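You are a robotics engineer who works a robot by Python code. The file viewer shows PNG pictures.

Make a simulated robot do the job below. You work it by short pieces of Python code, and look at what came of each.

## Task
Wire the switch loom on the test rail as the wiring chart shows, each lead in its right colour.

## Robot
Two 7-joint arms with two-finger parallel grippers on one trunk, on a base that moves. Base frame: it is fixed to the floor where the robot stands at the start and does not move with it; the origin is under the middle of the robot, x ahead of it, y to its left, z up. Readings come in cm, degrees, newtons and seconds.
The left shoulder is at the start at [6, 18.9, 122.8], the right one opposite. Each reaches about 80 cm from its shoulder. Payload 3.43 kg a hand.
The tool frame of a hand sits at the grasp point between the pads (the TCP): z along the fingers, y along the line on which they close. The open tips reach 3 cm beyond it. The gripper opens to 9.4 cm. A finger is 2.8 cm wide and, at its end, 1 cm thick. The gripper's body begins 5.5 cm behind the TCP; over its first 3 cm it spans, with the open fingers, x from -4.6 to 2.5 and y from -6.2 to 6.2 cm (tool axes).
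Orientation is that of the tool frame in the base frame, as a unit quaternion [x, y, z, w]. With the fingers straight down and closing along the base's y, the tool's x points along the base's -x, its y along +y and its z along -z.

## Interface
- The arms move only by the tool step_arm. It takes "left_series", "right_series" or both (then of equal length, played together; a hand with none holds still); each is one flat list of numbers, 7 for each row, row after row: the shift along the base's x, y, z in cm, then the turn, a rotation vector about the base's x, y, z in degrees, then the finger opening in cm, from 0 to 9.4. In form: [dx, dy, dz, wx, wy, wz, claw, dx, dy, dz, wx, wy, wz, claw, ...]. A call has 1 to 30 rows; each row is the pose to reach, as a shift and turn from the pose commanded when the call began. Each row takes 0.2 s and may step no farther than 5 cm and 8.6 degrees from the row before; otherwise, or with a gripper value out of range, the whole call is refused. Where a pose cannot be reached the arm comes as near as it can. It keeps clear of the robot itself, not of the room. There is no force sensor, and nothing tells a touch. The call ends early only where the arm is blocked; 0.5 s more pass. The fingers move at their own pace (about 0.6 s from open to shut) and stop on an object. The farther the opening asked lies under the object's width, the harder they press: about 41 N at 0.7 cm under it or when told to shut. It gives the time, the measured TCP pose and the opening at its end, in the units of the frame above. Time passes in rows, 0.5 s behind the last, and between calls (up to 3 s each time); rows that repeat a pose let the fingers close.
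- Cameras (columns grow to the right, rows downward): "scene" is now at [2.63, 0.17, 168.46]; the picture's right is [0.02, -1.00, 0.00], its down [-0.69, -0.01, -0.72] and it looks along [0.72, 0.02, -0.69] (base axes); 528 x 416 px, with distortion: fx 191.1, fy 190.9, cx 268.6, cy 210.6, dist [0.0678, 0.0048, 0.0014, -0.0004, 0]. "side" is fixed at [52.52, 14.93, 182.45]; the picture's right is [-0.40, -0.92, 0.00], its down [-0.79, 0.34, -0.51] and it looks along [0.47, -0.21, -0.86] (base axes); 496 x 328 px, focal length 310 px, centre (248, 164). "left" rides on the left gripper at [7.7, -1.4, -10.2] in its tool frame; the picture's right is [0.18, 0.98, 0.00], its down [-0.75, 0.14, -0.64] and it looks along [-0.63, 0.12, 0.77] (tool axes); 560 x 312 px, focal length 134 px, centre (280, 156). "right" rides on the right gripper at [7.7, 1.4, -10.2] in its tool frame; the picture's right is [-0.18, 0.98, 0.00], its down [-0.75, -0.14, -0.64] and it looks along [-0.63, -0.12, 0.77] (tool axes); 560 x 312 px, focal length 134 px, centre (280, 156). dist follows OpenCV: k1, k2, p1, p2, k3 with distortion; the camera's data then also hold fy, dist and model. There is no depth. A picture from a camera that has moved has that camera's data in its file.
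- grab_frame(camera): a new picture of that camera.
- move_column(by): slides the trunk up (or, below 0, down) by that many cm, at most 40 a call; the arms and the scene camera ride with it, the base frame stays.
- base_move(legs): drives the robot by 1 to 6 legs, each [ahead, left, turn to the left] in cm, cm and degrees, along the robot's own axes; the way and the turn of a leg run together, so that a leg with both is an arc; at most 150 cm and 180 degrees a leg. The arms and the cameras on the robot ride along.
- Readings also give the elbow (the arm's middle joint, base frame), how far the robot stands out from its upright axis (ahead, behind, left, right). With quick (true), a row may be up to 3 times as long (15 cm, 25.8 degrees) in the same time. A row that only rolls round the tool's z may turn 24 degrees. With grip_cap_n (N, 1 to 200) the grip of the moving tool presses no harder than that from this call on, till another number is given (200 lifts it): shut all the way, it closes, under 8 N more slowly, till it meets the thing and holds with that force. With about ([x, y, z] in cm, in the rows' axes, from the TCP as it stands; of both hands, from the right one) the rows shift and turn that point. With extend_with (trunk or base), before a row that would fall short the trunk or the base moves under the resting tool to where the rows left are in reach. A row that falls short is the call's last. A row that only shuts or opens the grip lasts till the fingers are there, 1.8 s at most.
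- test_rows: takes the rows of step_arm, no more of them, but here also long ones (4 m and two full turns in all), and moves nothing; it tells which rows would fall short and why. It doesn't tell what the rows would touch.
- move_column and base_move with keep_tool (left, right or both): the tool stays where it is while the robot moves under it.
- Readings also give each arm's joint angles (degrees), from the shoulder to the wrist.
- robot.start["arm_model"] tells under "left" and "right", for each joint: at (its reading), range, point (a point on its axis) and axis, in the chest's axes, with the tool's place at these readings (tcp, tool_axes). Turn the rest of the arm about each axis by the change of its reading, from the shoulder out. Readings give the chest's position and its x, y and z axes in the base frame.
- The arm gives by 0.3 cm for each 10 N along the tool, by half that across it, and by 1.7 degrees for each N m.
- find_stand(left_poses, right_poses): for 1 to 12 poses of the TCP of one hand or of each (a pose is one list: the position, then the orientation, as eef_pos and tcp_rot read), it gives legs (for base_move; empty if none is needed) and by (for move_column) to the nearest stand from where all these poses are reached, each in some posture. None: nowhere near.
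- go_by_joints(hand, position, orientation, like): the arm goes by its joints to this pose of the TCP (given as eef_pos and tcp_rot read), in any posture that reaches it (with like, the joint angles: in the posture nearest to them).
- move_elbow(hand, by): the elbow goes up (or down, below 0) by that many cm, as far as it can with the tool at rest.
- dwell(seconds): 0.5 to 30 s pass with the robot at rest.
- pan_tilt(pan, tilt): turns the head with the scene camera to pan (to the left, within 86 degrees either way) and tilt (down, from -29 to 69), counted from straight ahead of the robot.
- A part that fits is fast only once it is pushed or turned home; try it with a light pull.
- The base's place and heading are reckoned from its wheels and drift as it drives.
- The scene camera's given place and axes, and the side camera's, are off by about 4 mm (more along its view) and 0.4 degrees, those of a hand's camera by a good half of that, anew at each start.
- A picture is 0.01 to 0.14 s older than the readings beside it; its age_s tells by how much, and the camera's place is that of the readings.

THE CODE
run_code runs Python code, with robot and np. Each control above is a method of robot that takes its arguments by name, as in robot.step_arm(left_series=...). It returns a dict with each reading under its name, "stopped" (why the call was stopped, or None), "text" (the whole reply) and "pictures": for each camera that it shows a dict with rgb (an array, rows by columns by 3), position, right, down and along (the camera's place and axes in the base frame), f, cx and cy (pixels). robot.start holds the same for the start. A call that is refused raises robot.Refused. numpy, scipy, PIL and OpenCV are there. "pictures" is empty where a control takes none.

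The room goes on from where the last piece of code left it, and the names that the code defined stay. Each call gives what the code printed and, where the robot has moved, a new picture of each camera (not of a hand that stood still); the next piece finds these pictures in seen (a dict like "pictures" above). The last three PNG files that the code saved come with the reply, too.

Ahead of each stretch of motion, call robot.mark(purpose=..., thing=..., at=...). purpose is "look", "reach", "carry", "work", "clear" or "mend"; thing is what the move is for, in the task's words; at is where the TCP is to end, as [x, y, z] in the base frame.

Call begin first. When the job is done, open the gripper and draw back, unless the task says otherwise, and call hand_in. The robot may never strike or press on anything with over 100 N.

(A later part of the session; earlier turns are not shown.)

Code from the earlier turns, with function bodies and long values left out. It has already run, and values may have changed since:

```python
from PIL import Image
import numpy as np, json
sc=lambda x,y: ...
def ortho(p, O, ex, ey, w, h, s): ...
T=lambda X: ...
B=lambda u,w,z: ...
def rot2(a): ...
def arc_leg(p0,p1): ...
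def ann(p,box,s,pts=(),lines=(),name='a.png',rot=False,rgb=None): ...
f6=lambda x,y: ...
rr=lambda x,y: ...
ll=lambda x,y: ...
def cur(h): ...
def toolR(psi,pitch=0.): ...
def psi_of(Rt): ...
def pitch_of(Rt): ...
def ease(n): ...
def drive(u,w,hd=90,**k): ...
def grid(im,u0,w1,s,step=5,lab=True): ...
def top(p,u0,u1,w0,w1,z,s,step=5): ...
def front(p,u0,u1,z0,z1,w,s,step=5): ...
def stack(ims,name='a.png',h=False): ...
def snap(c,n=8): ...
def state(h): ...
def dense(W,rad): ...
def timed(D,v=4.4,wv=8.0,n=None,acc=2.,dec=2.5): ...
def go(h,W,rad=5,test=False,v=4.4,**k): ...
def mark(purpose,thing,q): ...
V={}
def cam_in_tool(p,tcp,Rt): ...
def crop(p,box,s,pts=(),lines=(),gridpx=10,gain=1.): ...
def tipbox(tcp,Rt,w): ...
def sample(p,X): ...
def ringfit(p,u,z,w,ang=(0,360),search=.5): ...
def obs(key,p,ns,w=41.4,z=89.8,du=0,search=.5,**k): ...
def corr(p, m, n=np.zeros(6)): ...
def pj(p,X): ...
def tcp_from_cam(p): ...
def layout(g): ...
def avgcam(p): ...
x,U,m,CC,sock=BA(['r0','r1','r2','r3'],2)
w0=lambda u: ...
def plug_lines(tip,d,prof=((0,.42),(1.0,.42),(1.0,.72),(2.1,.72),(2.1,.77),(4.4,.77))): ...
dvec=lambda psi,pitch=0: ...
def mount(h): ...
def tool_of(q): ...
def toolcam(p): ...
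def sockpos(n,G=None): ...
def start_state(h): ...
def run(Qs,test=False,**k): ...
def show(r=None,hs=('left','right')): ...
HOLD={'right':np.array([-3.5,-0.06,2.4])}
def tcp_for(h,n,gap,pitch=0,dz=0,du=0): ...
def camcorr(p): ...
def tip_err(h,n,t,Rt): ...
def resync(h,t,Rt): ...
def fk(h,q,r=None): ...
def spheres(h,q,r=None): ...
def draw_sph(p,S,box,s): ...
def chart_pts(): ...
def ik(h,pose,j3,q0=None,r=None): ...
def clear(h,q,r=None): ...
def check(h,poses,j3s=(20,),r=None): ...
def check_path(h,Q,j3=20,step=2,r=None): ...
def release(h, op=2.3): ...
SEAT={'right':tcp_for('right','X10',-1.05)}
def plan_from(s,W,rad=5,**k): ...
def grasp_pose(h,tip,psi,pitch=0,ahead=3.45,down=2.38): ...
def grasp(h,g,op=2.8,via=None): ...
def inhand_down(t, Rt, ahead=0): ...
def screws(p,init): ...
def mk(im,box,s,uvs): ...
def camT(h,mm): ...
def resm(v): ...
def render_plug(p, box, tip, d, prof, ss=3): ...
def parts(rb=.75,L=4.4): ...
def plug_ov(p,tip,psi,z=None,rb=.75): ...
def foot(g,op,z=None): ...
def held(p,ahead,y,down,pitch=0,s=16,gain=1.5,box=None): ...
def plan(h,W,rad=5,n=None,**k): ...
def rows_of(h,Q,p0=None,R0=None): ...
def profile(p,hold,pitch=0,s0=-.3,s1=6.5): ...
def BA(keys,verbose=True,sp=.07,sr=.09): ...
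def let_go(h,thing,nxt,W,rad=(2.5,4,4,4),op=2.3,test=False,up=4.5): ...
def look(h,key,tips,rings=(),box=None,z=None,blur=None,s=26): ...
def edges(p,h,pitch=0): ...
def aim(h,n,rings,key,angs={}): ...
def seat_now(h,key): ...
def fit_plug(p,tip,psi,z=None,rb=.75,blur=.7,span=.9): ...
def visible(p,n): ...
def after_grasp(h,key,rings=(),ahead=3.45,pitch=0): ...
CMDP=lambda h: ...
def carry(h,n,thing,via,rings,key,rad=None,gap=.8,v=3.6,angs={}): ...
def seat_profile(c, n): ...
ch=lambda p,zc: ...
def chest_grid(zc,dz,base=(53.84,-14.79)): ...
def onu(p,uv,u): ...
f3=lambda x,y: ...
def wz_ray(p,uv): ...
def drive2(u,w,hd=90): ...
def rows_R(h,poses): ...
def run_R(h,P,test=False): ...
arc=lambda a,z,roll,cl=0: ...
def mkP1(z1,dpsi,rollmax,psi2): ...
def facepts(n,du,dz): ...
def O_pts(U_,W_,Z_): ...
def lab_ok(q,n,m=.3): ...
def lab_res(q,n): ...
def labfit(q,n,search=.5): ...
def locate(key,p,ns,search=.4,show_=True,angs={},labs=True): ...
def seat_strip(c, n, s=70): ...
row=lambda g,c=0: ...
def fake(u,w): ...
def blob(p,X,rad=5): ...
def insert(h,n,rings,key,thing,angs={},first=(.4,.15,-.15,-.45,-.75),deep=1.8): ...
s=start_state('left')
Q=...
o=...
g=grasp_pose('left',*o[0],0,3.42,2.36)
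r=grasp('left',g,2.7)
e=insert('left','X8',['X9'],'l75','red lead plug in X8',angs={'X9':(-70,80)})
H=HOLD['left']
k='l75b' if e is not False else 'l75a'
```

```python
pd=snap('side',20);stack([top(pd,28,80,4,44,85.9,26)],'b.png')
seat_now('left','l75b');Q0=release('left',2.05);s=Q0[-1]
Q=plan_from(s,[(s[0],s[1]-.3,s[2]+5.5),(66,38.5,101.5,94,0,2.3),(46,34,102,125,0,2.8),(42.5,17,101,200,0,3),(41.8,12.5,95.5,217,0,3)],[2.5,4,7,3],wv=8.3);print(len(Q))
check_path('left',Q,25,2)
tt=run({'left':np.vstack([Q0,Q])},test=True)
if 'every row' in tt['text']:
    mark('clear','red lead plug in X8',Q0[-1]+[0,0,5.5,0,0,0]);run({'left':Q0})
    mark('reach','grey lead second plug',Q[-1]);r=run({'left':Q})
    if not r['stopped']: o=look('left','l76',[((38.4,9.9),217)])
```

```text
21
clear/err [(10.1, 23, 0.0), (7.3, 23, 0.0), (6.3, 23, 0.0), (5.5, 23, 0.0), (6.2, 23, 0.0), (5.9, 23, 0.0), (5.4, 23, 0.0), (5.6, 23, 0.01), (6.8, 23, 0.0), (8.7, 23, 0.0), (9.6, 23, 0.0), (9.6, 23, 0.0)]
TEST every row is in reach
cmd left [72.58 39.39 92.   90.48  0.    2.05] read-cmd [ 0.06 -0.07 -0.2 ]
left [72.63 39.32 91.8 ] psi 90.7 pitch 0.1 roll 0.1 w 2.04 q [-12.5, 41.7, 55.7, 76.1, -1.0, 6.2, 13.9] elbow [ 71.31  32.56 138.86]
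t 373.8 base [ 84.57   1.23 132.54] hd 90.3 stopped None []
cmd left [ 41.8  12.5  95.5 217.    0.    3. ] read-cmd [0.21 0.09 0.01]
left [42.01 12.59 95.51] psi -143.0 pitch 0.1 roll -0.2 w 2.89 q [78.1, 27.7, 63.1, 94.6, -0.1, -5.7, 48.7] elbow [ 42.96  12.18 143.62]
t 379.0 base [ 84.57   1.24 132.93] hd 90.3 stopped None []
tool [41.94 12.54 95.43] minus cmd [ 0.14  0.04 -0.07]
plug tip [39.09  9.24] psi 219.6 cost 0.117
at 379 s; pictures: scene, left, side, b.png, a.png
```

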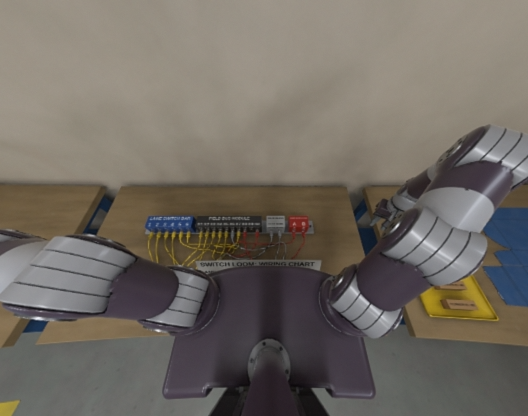

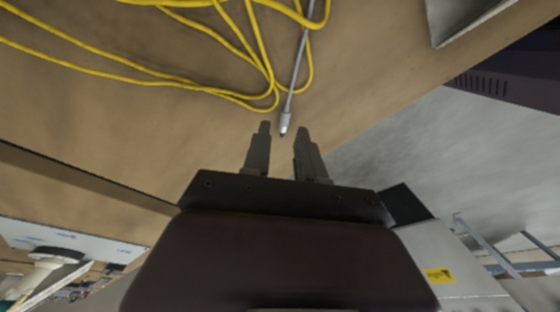

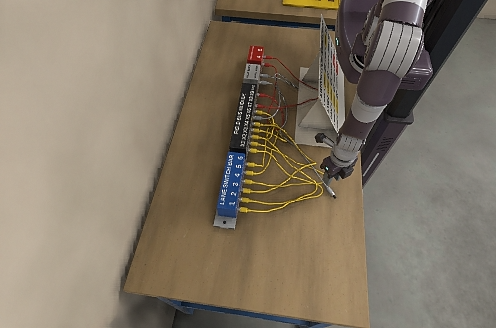

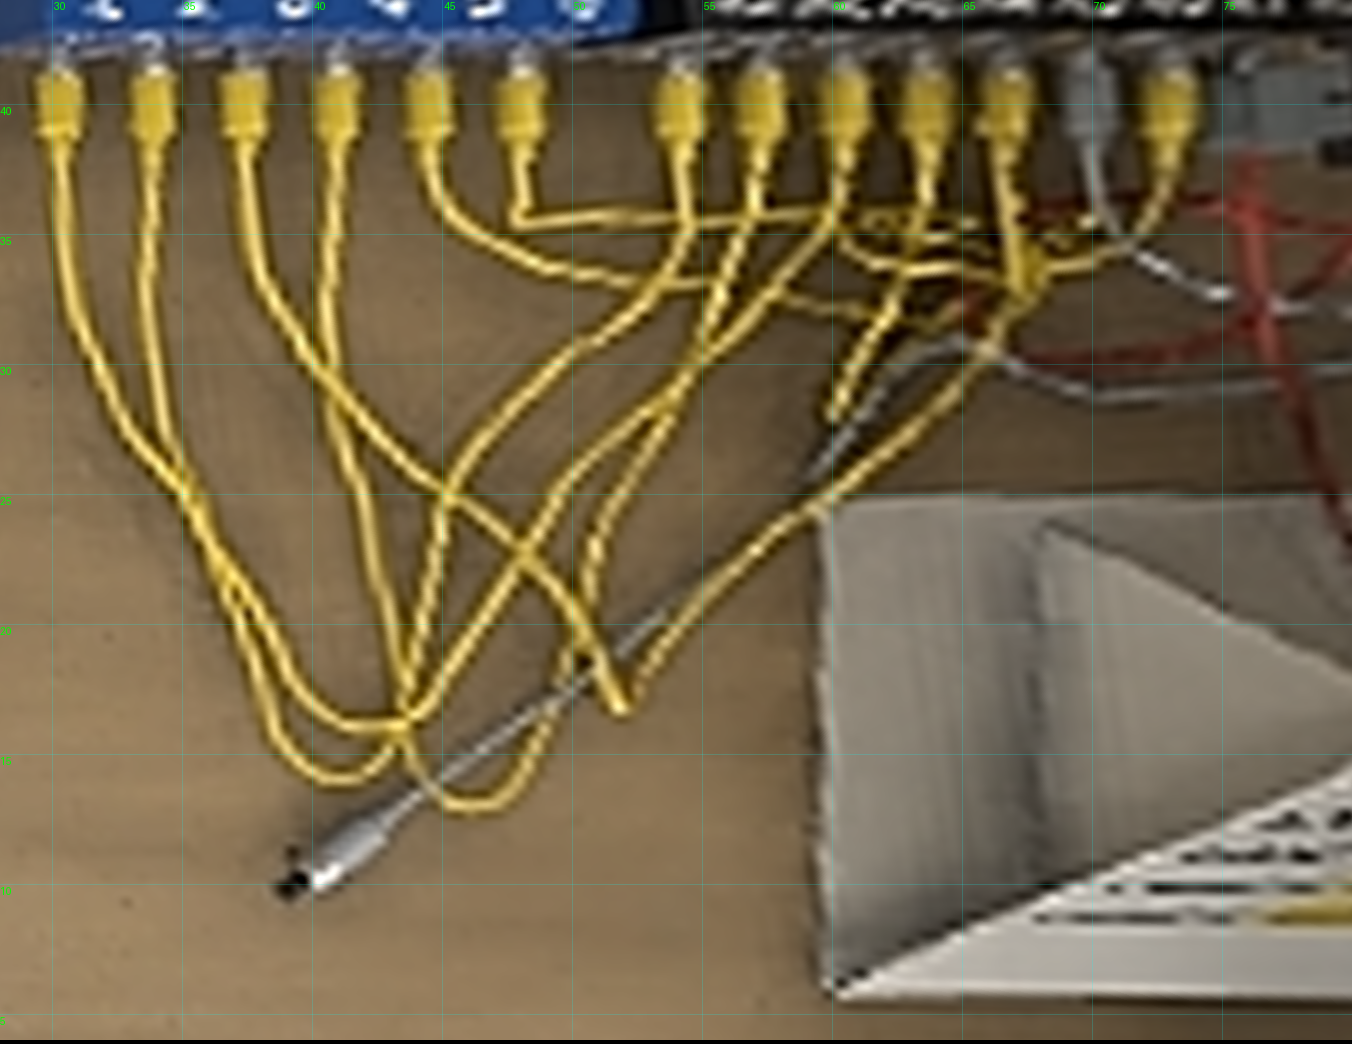

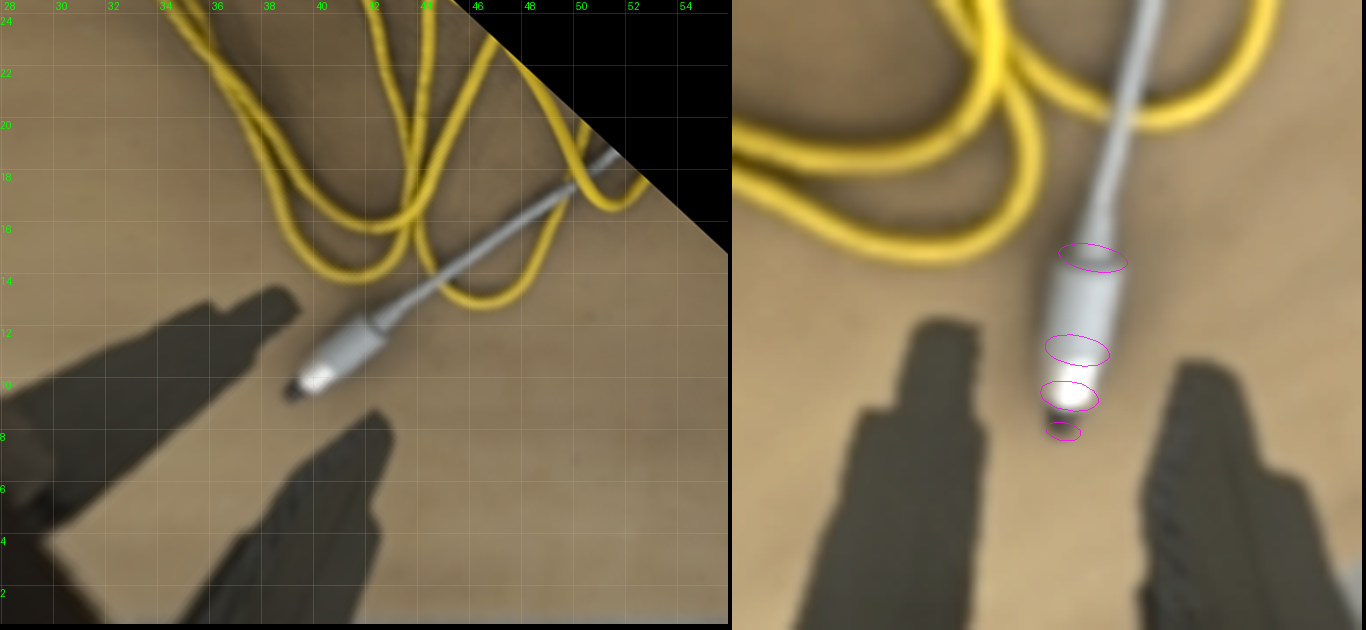

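```python
g=grasp_pose('left',*o[0],0,3.4,2.36);g1=grasp_pose('left',*o[0],0,2.9,2.38);print(g,g1)
lat=np.array([np.cos(np.radians(g[3]+90)),np.sin(np.radians(g[3]+90)),0,0,0]);print(lat)
g1=g1+lat*.15
Q=plan('left',[(g1[0],g1[1],g1[2]+2.5,g1[3],0,2.4),(*g1,2.3)],1.5,v=3.0)
Q=np.vstack([Q,np.r_[g+lat*.1,2.3],np.r_[g,2.3],np.r_[g,0]])
tt=run({'left':Q},test=True)
if 'every row' in tt['text']:
    mark('reach','grey lead second plug',g);r=run({'left':Q})
    after_grasp('left','l77',ahead=3.4)
    H=HOLD['left'];stack([held(V['l77'],-H[0],H[1],H[2],0,s=8,box=(190,90,370,195))])
```

```text
[ 41.69  11.43  88.17 219.63   0.  ] [ 41.3   11.11  88.19 219.63   0.  ]
[ 0.64 -0.77  0.    0.    0.  ]
TEST every row is in reach
cmd left [ 41.69  11.43  88.17 219.63   0.     0.  ] read-cmd [-0.01 -0.12 -0.03]
left [41.68 11.31 88.14] psi -140.4 pitch 0.0 roll 0.1 w 1.39 q [80.7, 45.9, 61.3, 82.6, 0.6, -9.8, 48.1] elbow [ 40.46  11.76 135.91]
t 381.1 base [ 84.57   1.24 132.94] hd 90.3 stopped None []
tool [41.63 11.33 88.17] minus cmd [-0.06 -0.1  -0.  ]
down 2.3605679653967586
edges: nut/body 2.43 rear 4.83
at 381 s; pictures: scene, left, side, a.png
```

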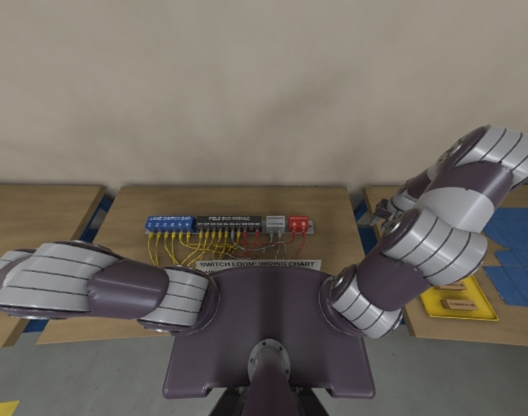

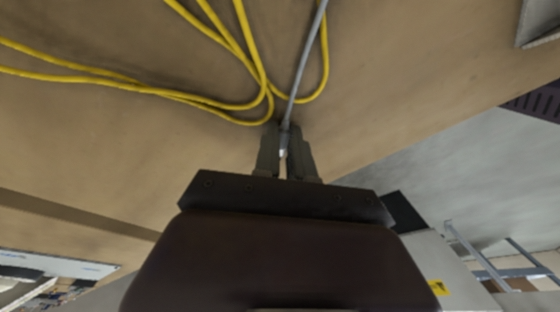

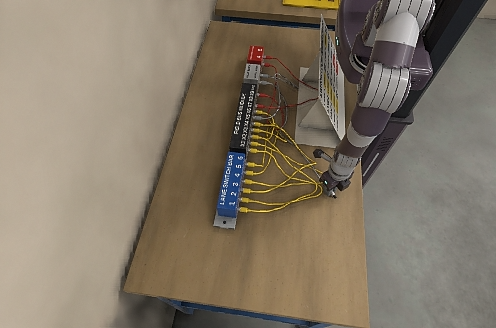

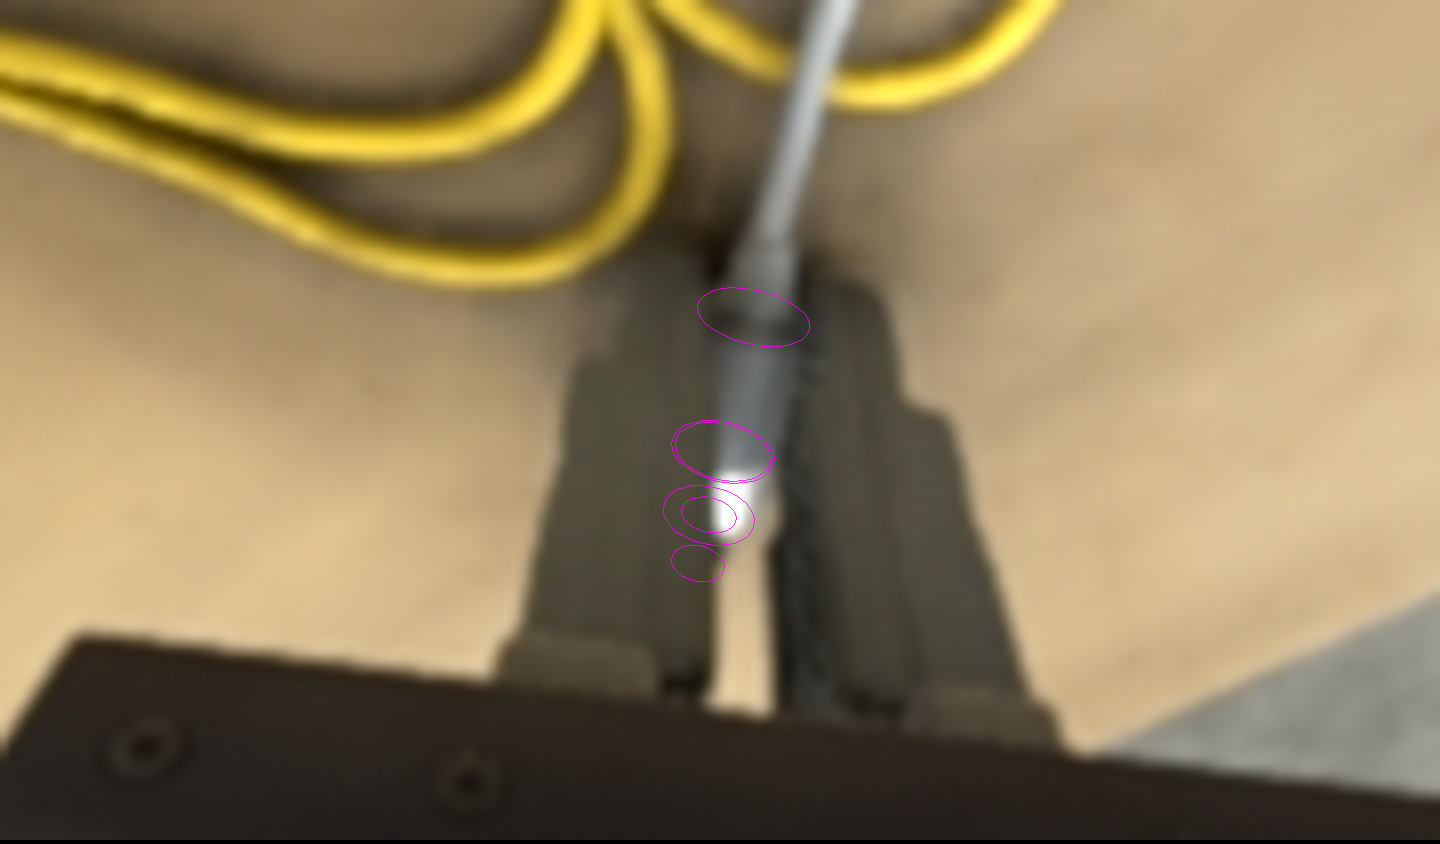

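```python
HOLD['left']=np.array([-3.38,0.03,2.45])
Q=plan('left',[(42.5,15,102,208,0,0),(46,31,110,145,0,0),(60,37,109,105,0,0)],[5,7],v=3.6,wv=8.3);print(len(Q));check_path('left',Q,25,2)
tt=run({'left':Q},test=True)
if 'every row' in tt['text']:
    mark('carry','grey lead second plug to X9',tcp_for('left','X9',.8,0));r=run({'left':Q})
    pd=snap('side',8);pl=snap('left',8)
    stack([crop(pd,(230,60,350,220),5,gridpx=0),Image.fromarray(pl['rgb']).resize((1120,624),Image.LANCZOS)],h=True)
```

```text
18
clear/err [(10.3, 23, 0.0), (9.0, 23, 0.0), (7.4, 23, 0.0), (6.6, 23, 0.0), (7.4, 23, 0.0), (8.6, 23, 0.0), (9.1, 23, 0.0), (9.1, 23, 0.0), (9.4, 23, 0.0), (9.5, 23, 0.0)]
TEST every row is in reach
cmd left [ 60.  37. 109. 105.   0.   0.] read-cmd [-0.02 -0.03 -0.13]
left [ 59.98  36.97 108.87] psi 104.9 pitch 0.2 roll 0.0 w 1.39 q [10.8, 14.3, 40.0, 109.3, -0.3, 16.3, 4.1] elbow [ 62.01  26.1  154.42]
t 385.7 base [ 84.57   1.24 132.5 ] hd 90.3 stopped None []
at 386 s; pictures: scene, left, side, a.png
```

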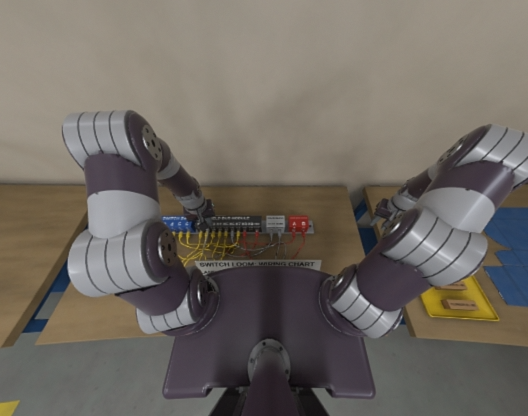

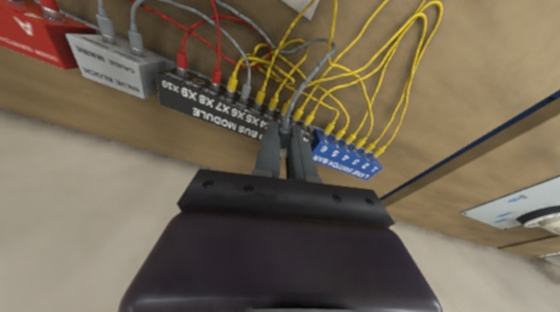

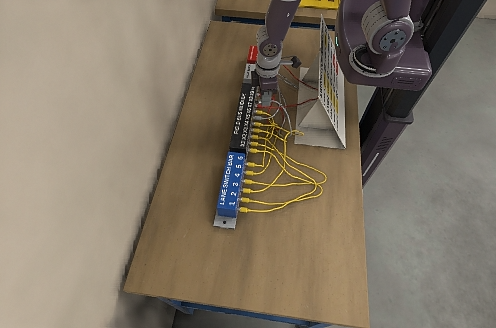

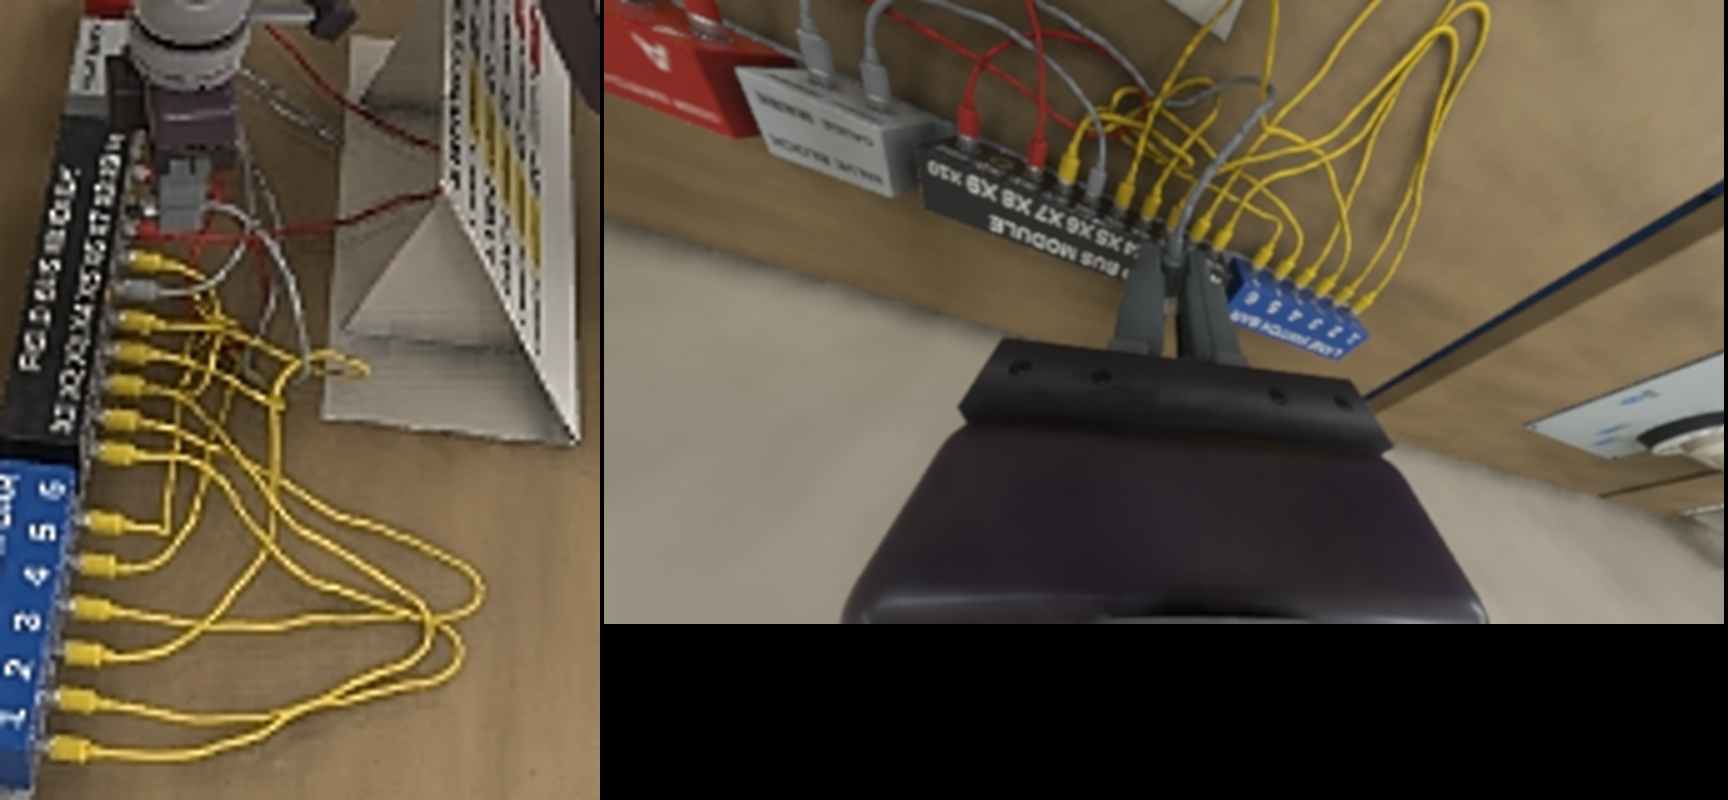

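```python
res=carry('left','X9','grey lead second plug to X9',[(74.5,36.5,101,91,0,0)],[],'l78',rad=[4,1.2],v=3.6)
Image.fromarray(V['l78']['rgb']).resize((1400,780),Image.LANCZOS).save('b.png')
```

```text
9 rows
clear/err [(9.1, 23, 0.0), (5.7, 23, 0.0), (7.2, 23, 0.0), (9.3, 23, 0.0)]
TEST every row is in reach
cmd left [75.56 37.74 91.91 90.48  0.    0.  ] read-cmd [-0.    0.07 -0.04]
left [75.55 37.82 91.87] psi 90.6 pitch 0.2 roll 0.1 w 1.39 q [-18.1, 46.2, 46.7, 84.8, -2.4, 2.0, 20.9] elbow [ 74.22  33.05 139.4 ]
t 387.9 base [ 84.57   1.23 132.6 ] hd 90.3 stopped None []
 lab L5 [ 0.2  -0.08] 0.90; lab L6 [ 0.18 -0.02] 0.95; lab X1 [ 0.11 -0.03] 0.90; lab X2 [ 0.15 -0.03] 0.92; lab X3 [ 0.13 -0.02] 0.96; lab MARK [ 0.14 -0.07] 0.92; lab A [ 0.1  -0.09] 0.98;
 l78 tool [75.47 37.87 91.96] psi 90.64 pitch 0.19 minus cmd [-0.09  0.13  0.05] n 7 res 1.9
tip-socket [-0.1  -0.66  0.06]
edges: nut/body 1.60 rear 4.26
at 388 s; pictures: scene, left, side, a.png, b.png
```

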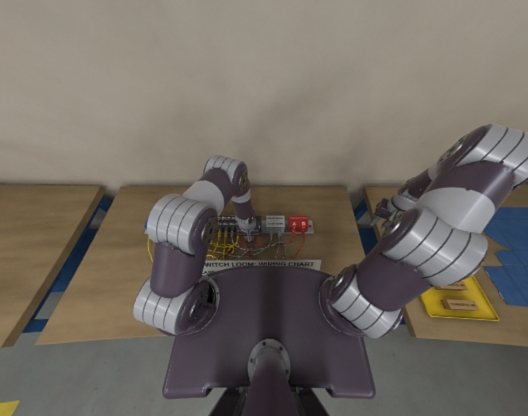

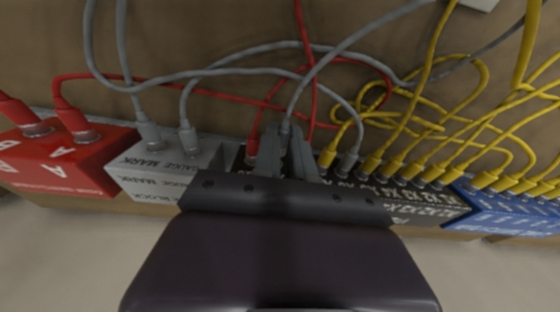

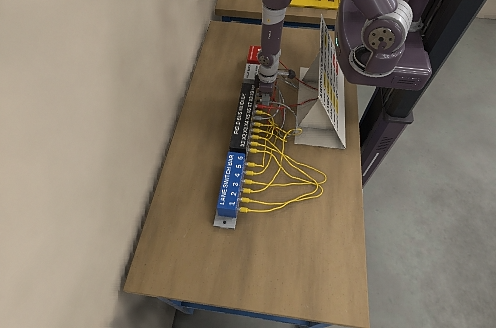

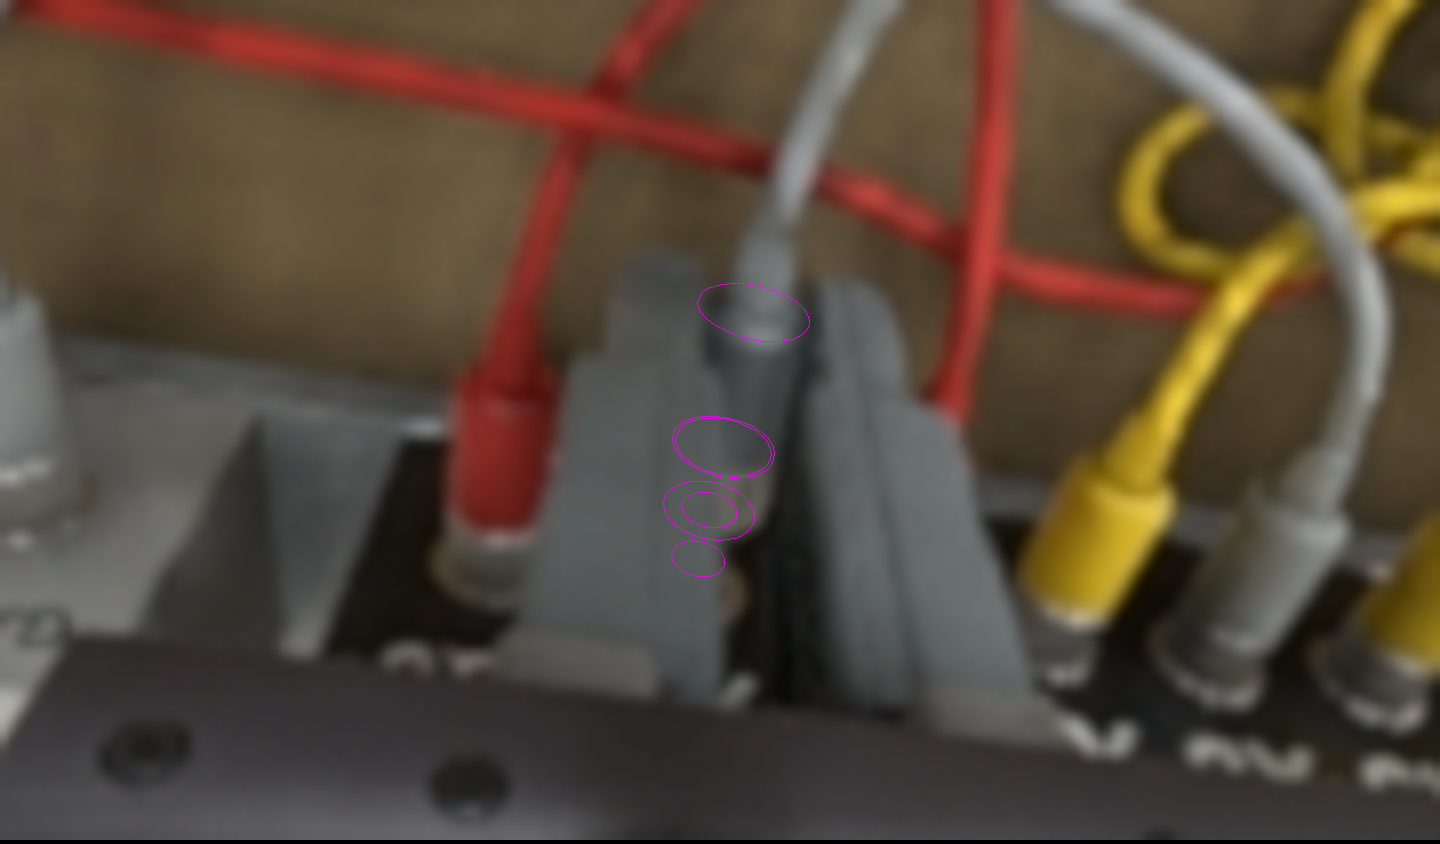

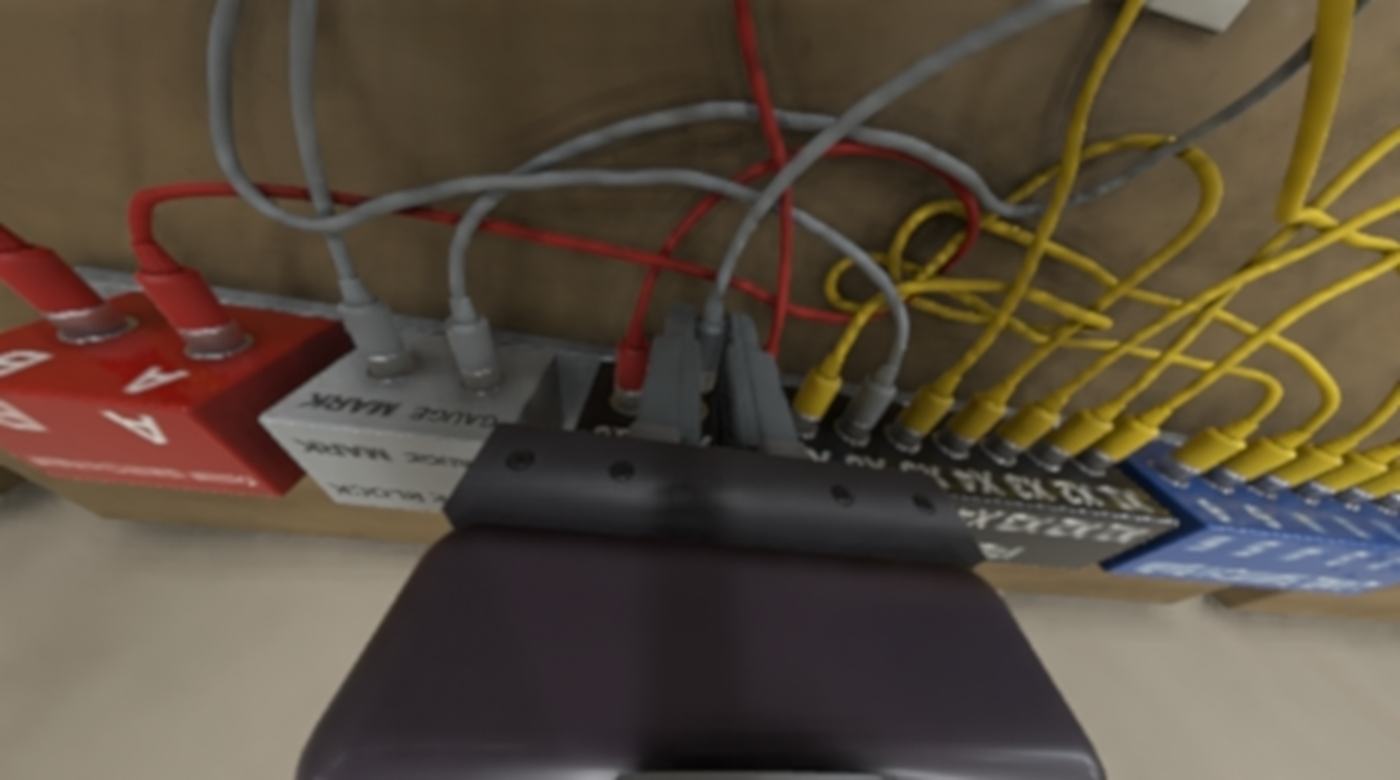

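```python
HOLD['left']=np.array([-3.33,0.03,2.46])
e=insert('left','X9',[],'l79','grey lead plug in X9')
H=HOLD['left'];k='l79b' if e is not False else 'l79a'
stack([held(V[k],-H[0],H[1],H[2],0,s=8,box=(190,90,370,195))])
stack([seat_strip(CC[k_],n,90) for k_,n in [(k,'X9'),(k,'X10'),(k,'X8'),(k,'X7'),(k,'X6'),(k,'GAUGE'),(k,'MARK')]],'b.png',h=True)
```

```text
cmd left [75.54 39.34 91.92 90.48 -0.    0.  ] read-cmd [ 0.18 -0.43 -0.03]
left [75.72 38.92 91.89] psi 90.2 pitch -0.2 roll 0.1 w 1.39 q [-17.5, 47.8, 44.8, 83.1, 0.6, 4.4, 17.0] elbow [ 73.92  33.75 139.21]
t 389.2 base [ 84.57   1.23 132.65] hd 90.3 stopped None []

 l79a tool [75.53 39.02 91.95] psi 90.30 pitch -0.12 minus cmd [-0.01 -0.32  0.03] n 8 res 2.0
tip-socket [-0.01  0.42  0.02]
cmd left [75.54 39.39 91.92 90.48 -0.    0.  ] read-cmd [0.13 0.31 0.04]
left [75.68 39.7  91.96] psi 90.4 pitch 0.4 roll -0.1 w 1.38 q [-17.3, 47.8, 44.6, 82.7, -0.1, 4.3, 17.5] elbow [ 73.95  34.13 138.95]
t 390.7 base [ 84.57   1.26 132.73] hd 90.3 stopped None []

 l79b tool [75.5  39.65 91.94] psi 90.33 pitch 0.34 minus cmd [-0.04  0.26  0.01] n 10 res 1.6
tip-socket after pull [-0.04  1.07  0.03]
at 391 s; pictures: scene, left, side, a.png, b.png
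```

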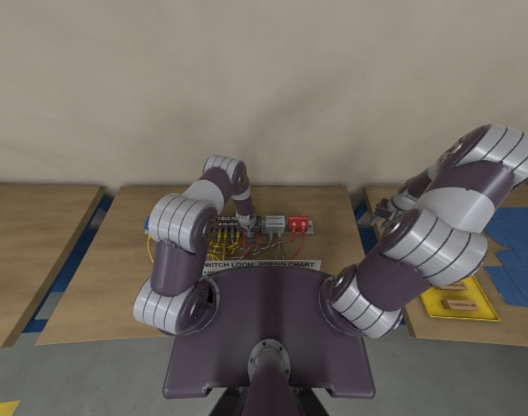

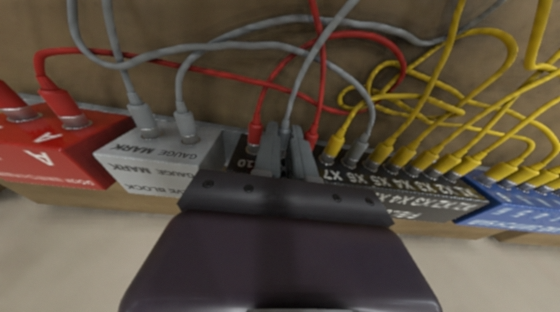

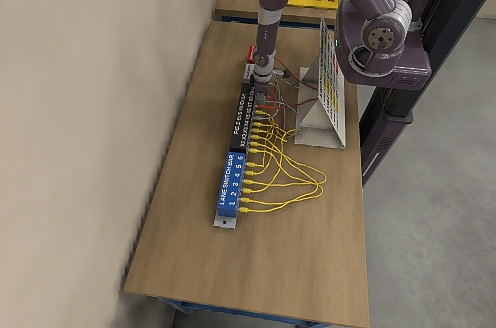

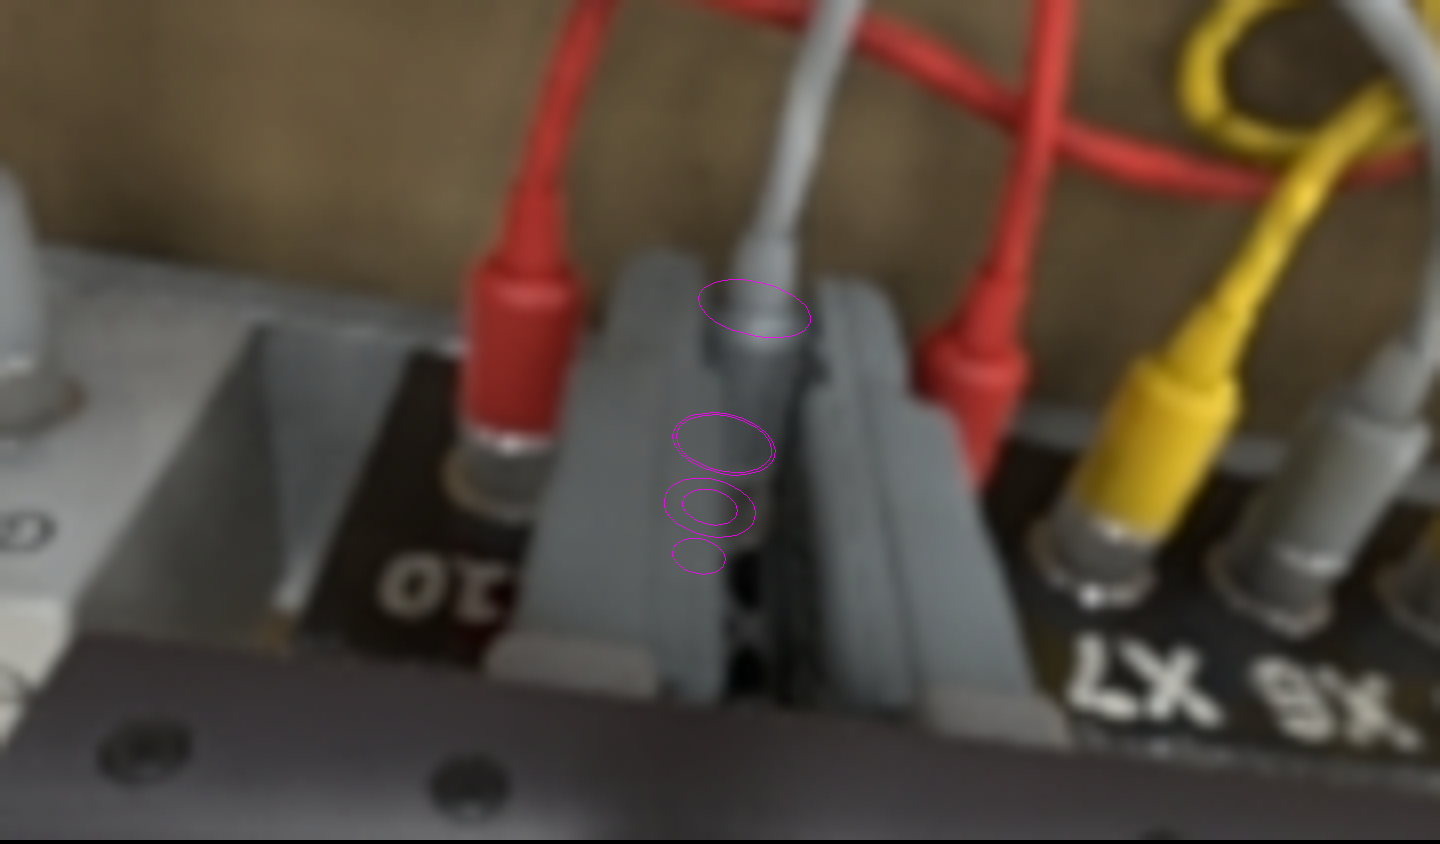

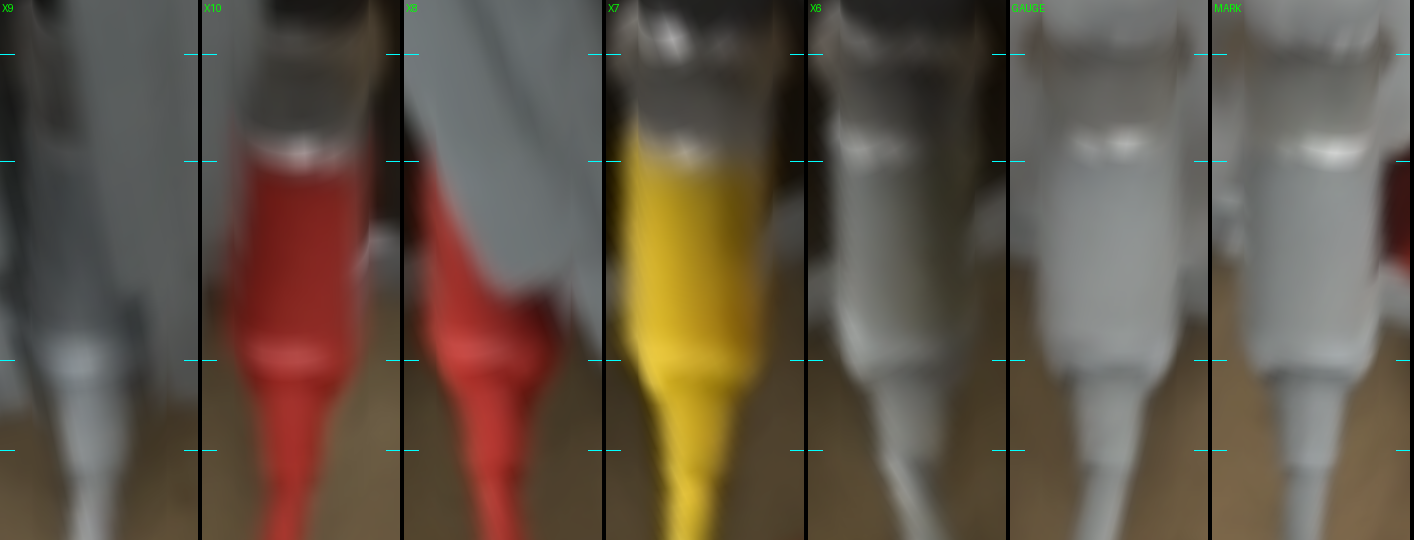

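```python
import inspect
print(start_state('left'), start_state('right'))
print(list(CC.keys())[-6:])
```

```text
[75.54 39.39 91.92 90.48  0.    0.  ] [127.71  37.   108.    62.2    0.     3.  ]
['l75b', 'l76', 'l77', 'l78', 'l79a', 'l79b']
at 391 s; pictures: none, as the robot has not moved
```

```python
seat_now('left','l79b');print(SEAT['left'])
Q0=release('left',2.05);print(Q0)
s=Q0[-1].copy()
Q1=plan_from(s,[(s[0],s[1]-0.2,97.8,90.5,0,2.05),(70,38,110,90,0,5.0)],3)
np.set_printoptions(precision=2,suppress=True)
print(Q1)
check_path('left',Q1)
Q=np.vstack([Q0,Q1])
run({'left':Q},test=True)
```

```text
[75.5  39.65 91.94 90.48  0.  ]
[[75.5  39.65 91.94 90.48  0.    0.  ]
 [75.5  39.65 91.94 90.48  0.    2.05]]
[[ 75.5   39.61  92.95  90.48   0.     2.05]
 [ 75.46  39.5   95.98  90.49   0.     2.07]
 [ 74.54  39.2   99.9   90.41   0.     2.57]
 [ 72.9   38.76 103.58  90.26   0.     3.45]
 [ 71.32  38.35 107.06  90.12   0.     4.29]
 [ 70.33  38.09 109.27  90.03   0.     4.82]
 [ 70.    38.   110.    90.     0.     5.  ]]
clear/err [(10.4, 23, 0.0), (7.5, 23, 0.0), (8.7, 23, 0.0), (10.4, 23, 0.0), (10.4, 23, 0.0)]
TEST every row is in reach
at 391 s; pictures: scene, side
```

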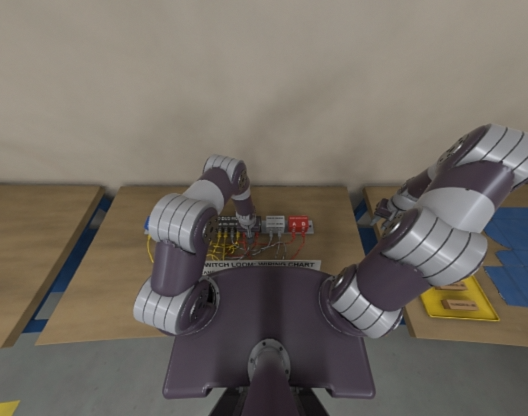

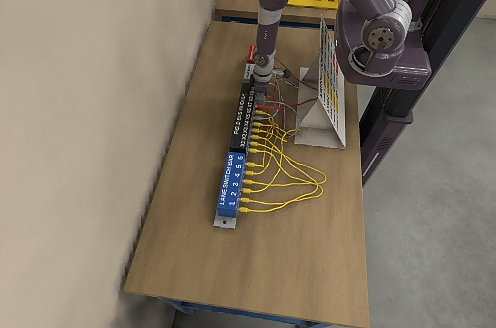

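```python
mark('clear','grey lead in X9',Q1[-1])
r=run({'left':Q0})
op=[v for k,v in r.items() if 'left' in k and ('open' in k or 'claw' in k or 'grip' in k)]
print(op, r['stopped'])
print(r['text'][:600])
```

```text
cmd left [75.5  39.65 91.94 90.48  0.    2.05] read-cmd [ 0.18 -0.17 -0.04]
left [75.68 39.48 91.9 ] psi 90.5 pitch 0.4 roll -0.1 w 2.08 q [-17.2, 47.8, 44.7, 82.7, -0.8, 4.4, 18.3] elbow [ 73.48  33.84 139.41]
t 391.6 base [ 84.57   1.23 132.59] hd 90.3 stopped None []
[2.08] None
time_s: 391.6
left_eef_pos: [128.35, -23.89, 91.9]
left_tcp_rot: [-0.492, 0.871, 0.001, 0.003]
left_gripper_width: 2.08
left_joint angles: [-17.2, 47.8, 44.7, 82.7, -0.8, 4.4, 18.3]
left_elbow: [123.52, -27.54, 139.41]
right_eef_pos: [171.83, -52.98, 107.98]
right_tcp_rot: [-0.262, 0.965, 0.0, 0.0]
right_gripper_width: 2.94
right_joint angles: [39.4, 30.3, 29.0, 95.0, 0.1, 25.6, -11.3]
right_elbow: [157.37, -58.0, 151.61]
left joints allow a turn about the tool's z of: [350.0, -150.0]
trunk travel left (down, up): [-89.8, 9.2]
robot x, y, heading: [115.9, -61.13, 58.7]
stands out: [42.6, 24.5,
at 392 s; pictures: scene, left, side
```

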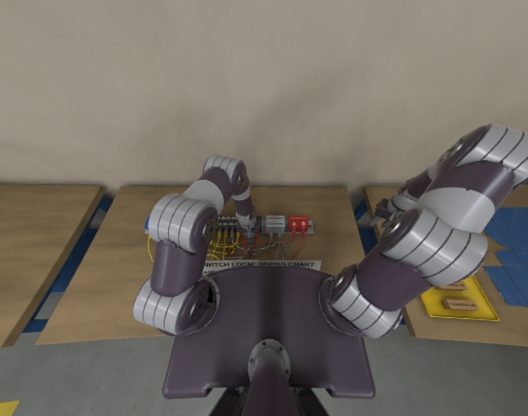

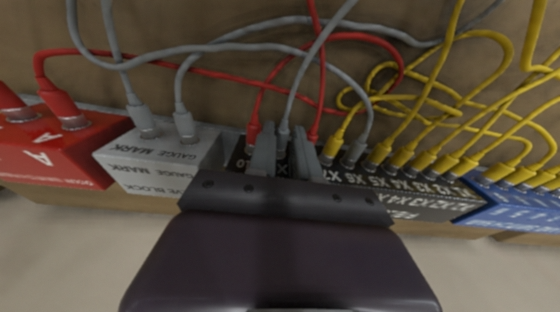

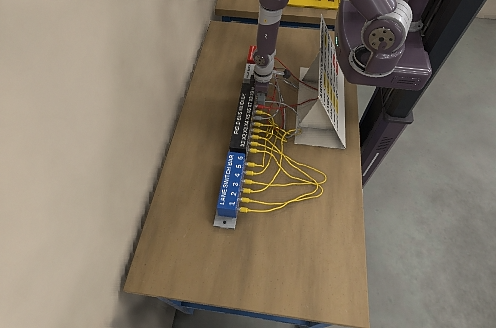

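```python
r=run({'left':Q1})
CC['l80']=snap('left','l80');CC['s80']=snap('side','s80')
```

```text
cmd left [ 70.  38. 110.  90.   0.   5.] read-cmd [ 0.23 -0.14  0.15]
left [ 70.23  37.86 110.15] psi 89.7 pitch 0.1 roll -0.1 w 4.97 q [-8.3, 13.2, 39.1, 108.2, 0.4, 19.3, 7.5] elbow [ 68.43  25.49 155.26]
t 393.8 base [ 84.57   1.24 132.6 ] hd 90.3 stopped None []
Traceback (most recent call last):
  File "code172", line 2, in <module>
    CC['l80']=snap('left','l80');CC['s80']=snap('side','s80')
              ~~~~^^^^^^^^^^^^^^
  File "code13", line 3, in snap
    ps=[robot.grab_frame(camera=c)['pictures'][c] for i in range(n)]
                                                           ~~~~~^^^
TypeError: 'str' object cannot be interpreted as an integer
at 394 s; pictures: scene, left, side
```

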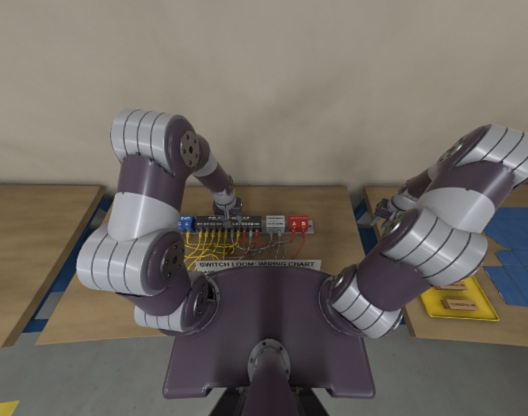

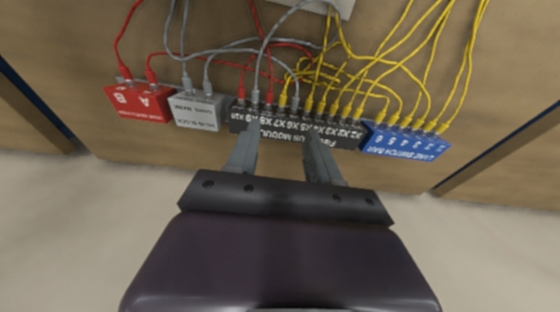

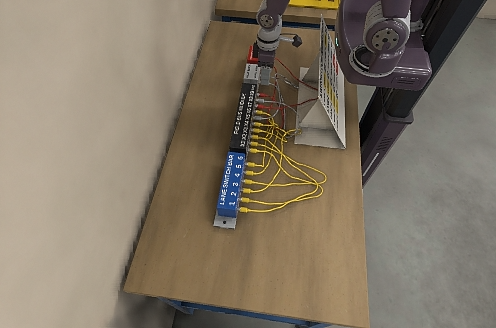

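```python
pl=snap('left',8);ps_=snap('side',8);psc=snap('scene',8)
a=Image.fromarray(np.clip(pl['rgb'].astype(float)*1.3,0,255).astype(np.uint8)).crop((90,0,500,175)).rotate(180).resize((1640,700),Image.BICUBIC);a.save('fin_left.png')
b=Image.fromarray(np.clip(ps_['rgb'].astype(float)*1.3,0,255).astype(np.uint8)).crop((200,30,360,240)).rotate(-90,expand=True).resize((1470,1120),Image.BICUBIC);b.save('fin_side.png')
```

```text
at 394 s; pictures: fin_left.png, fin_side.png
```

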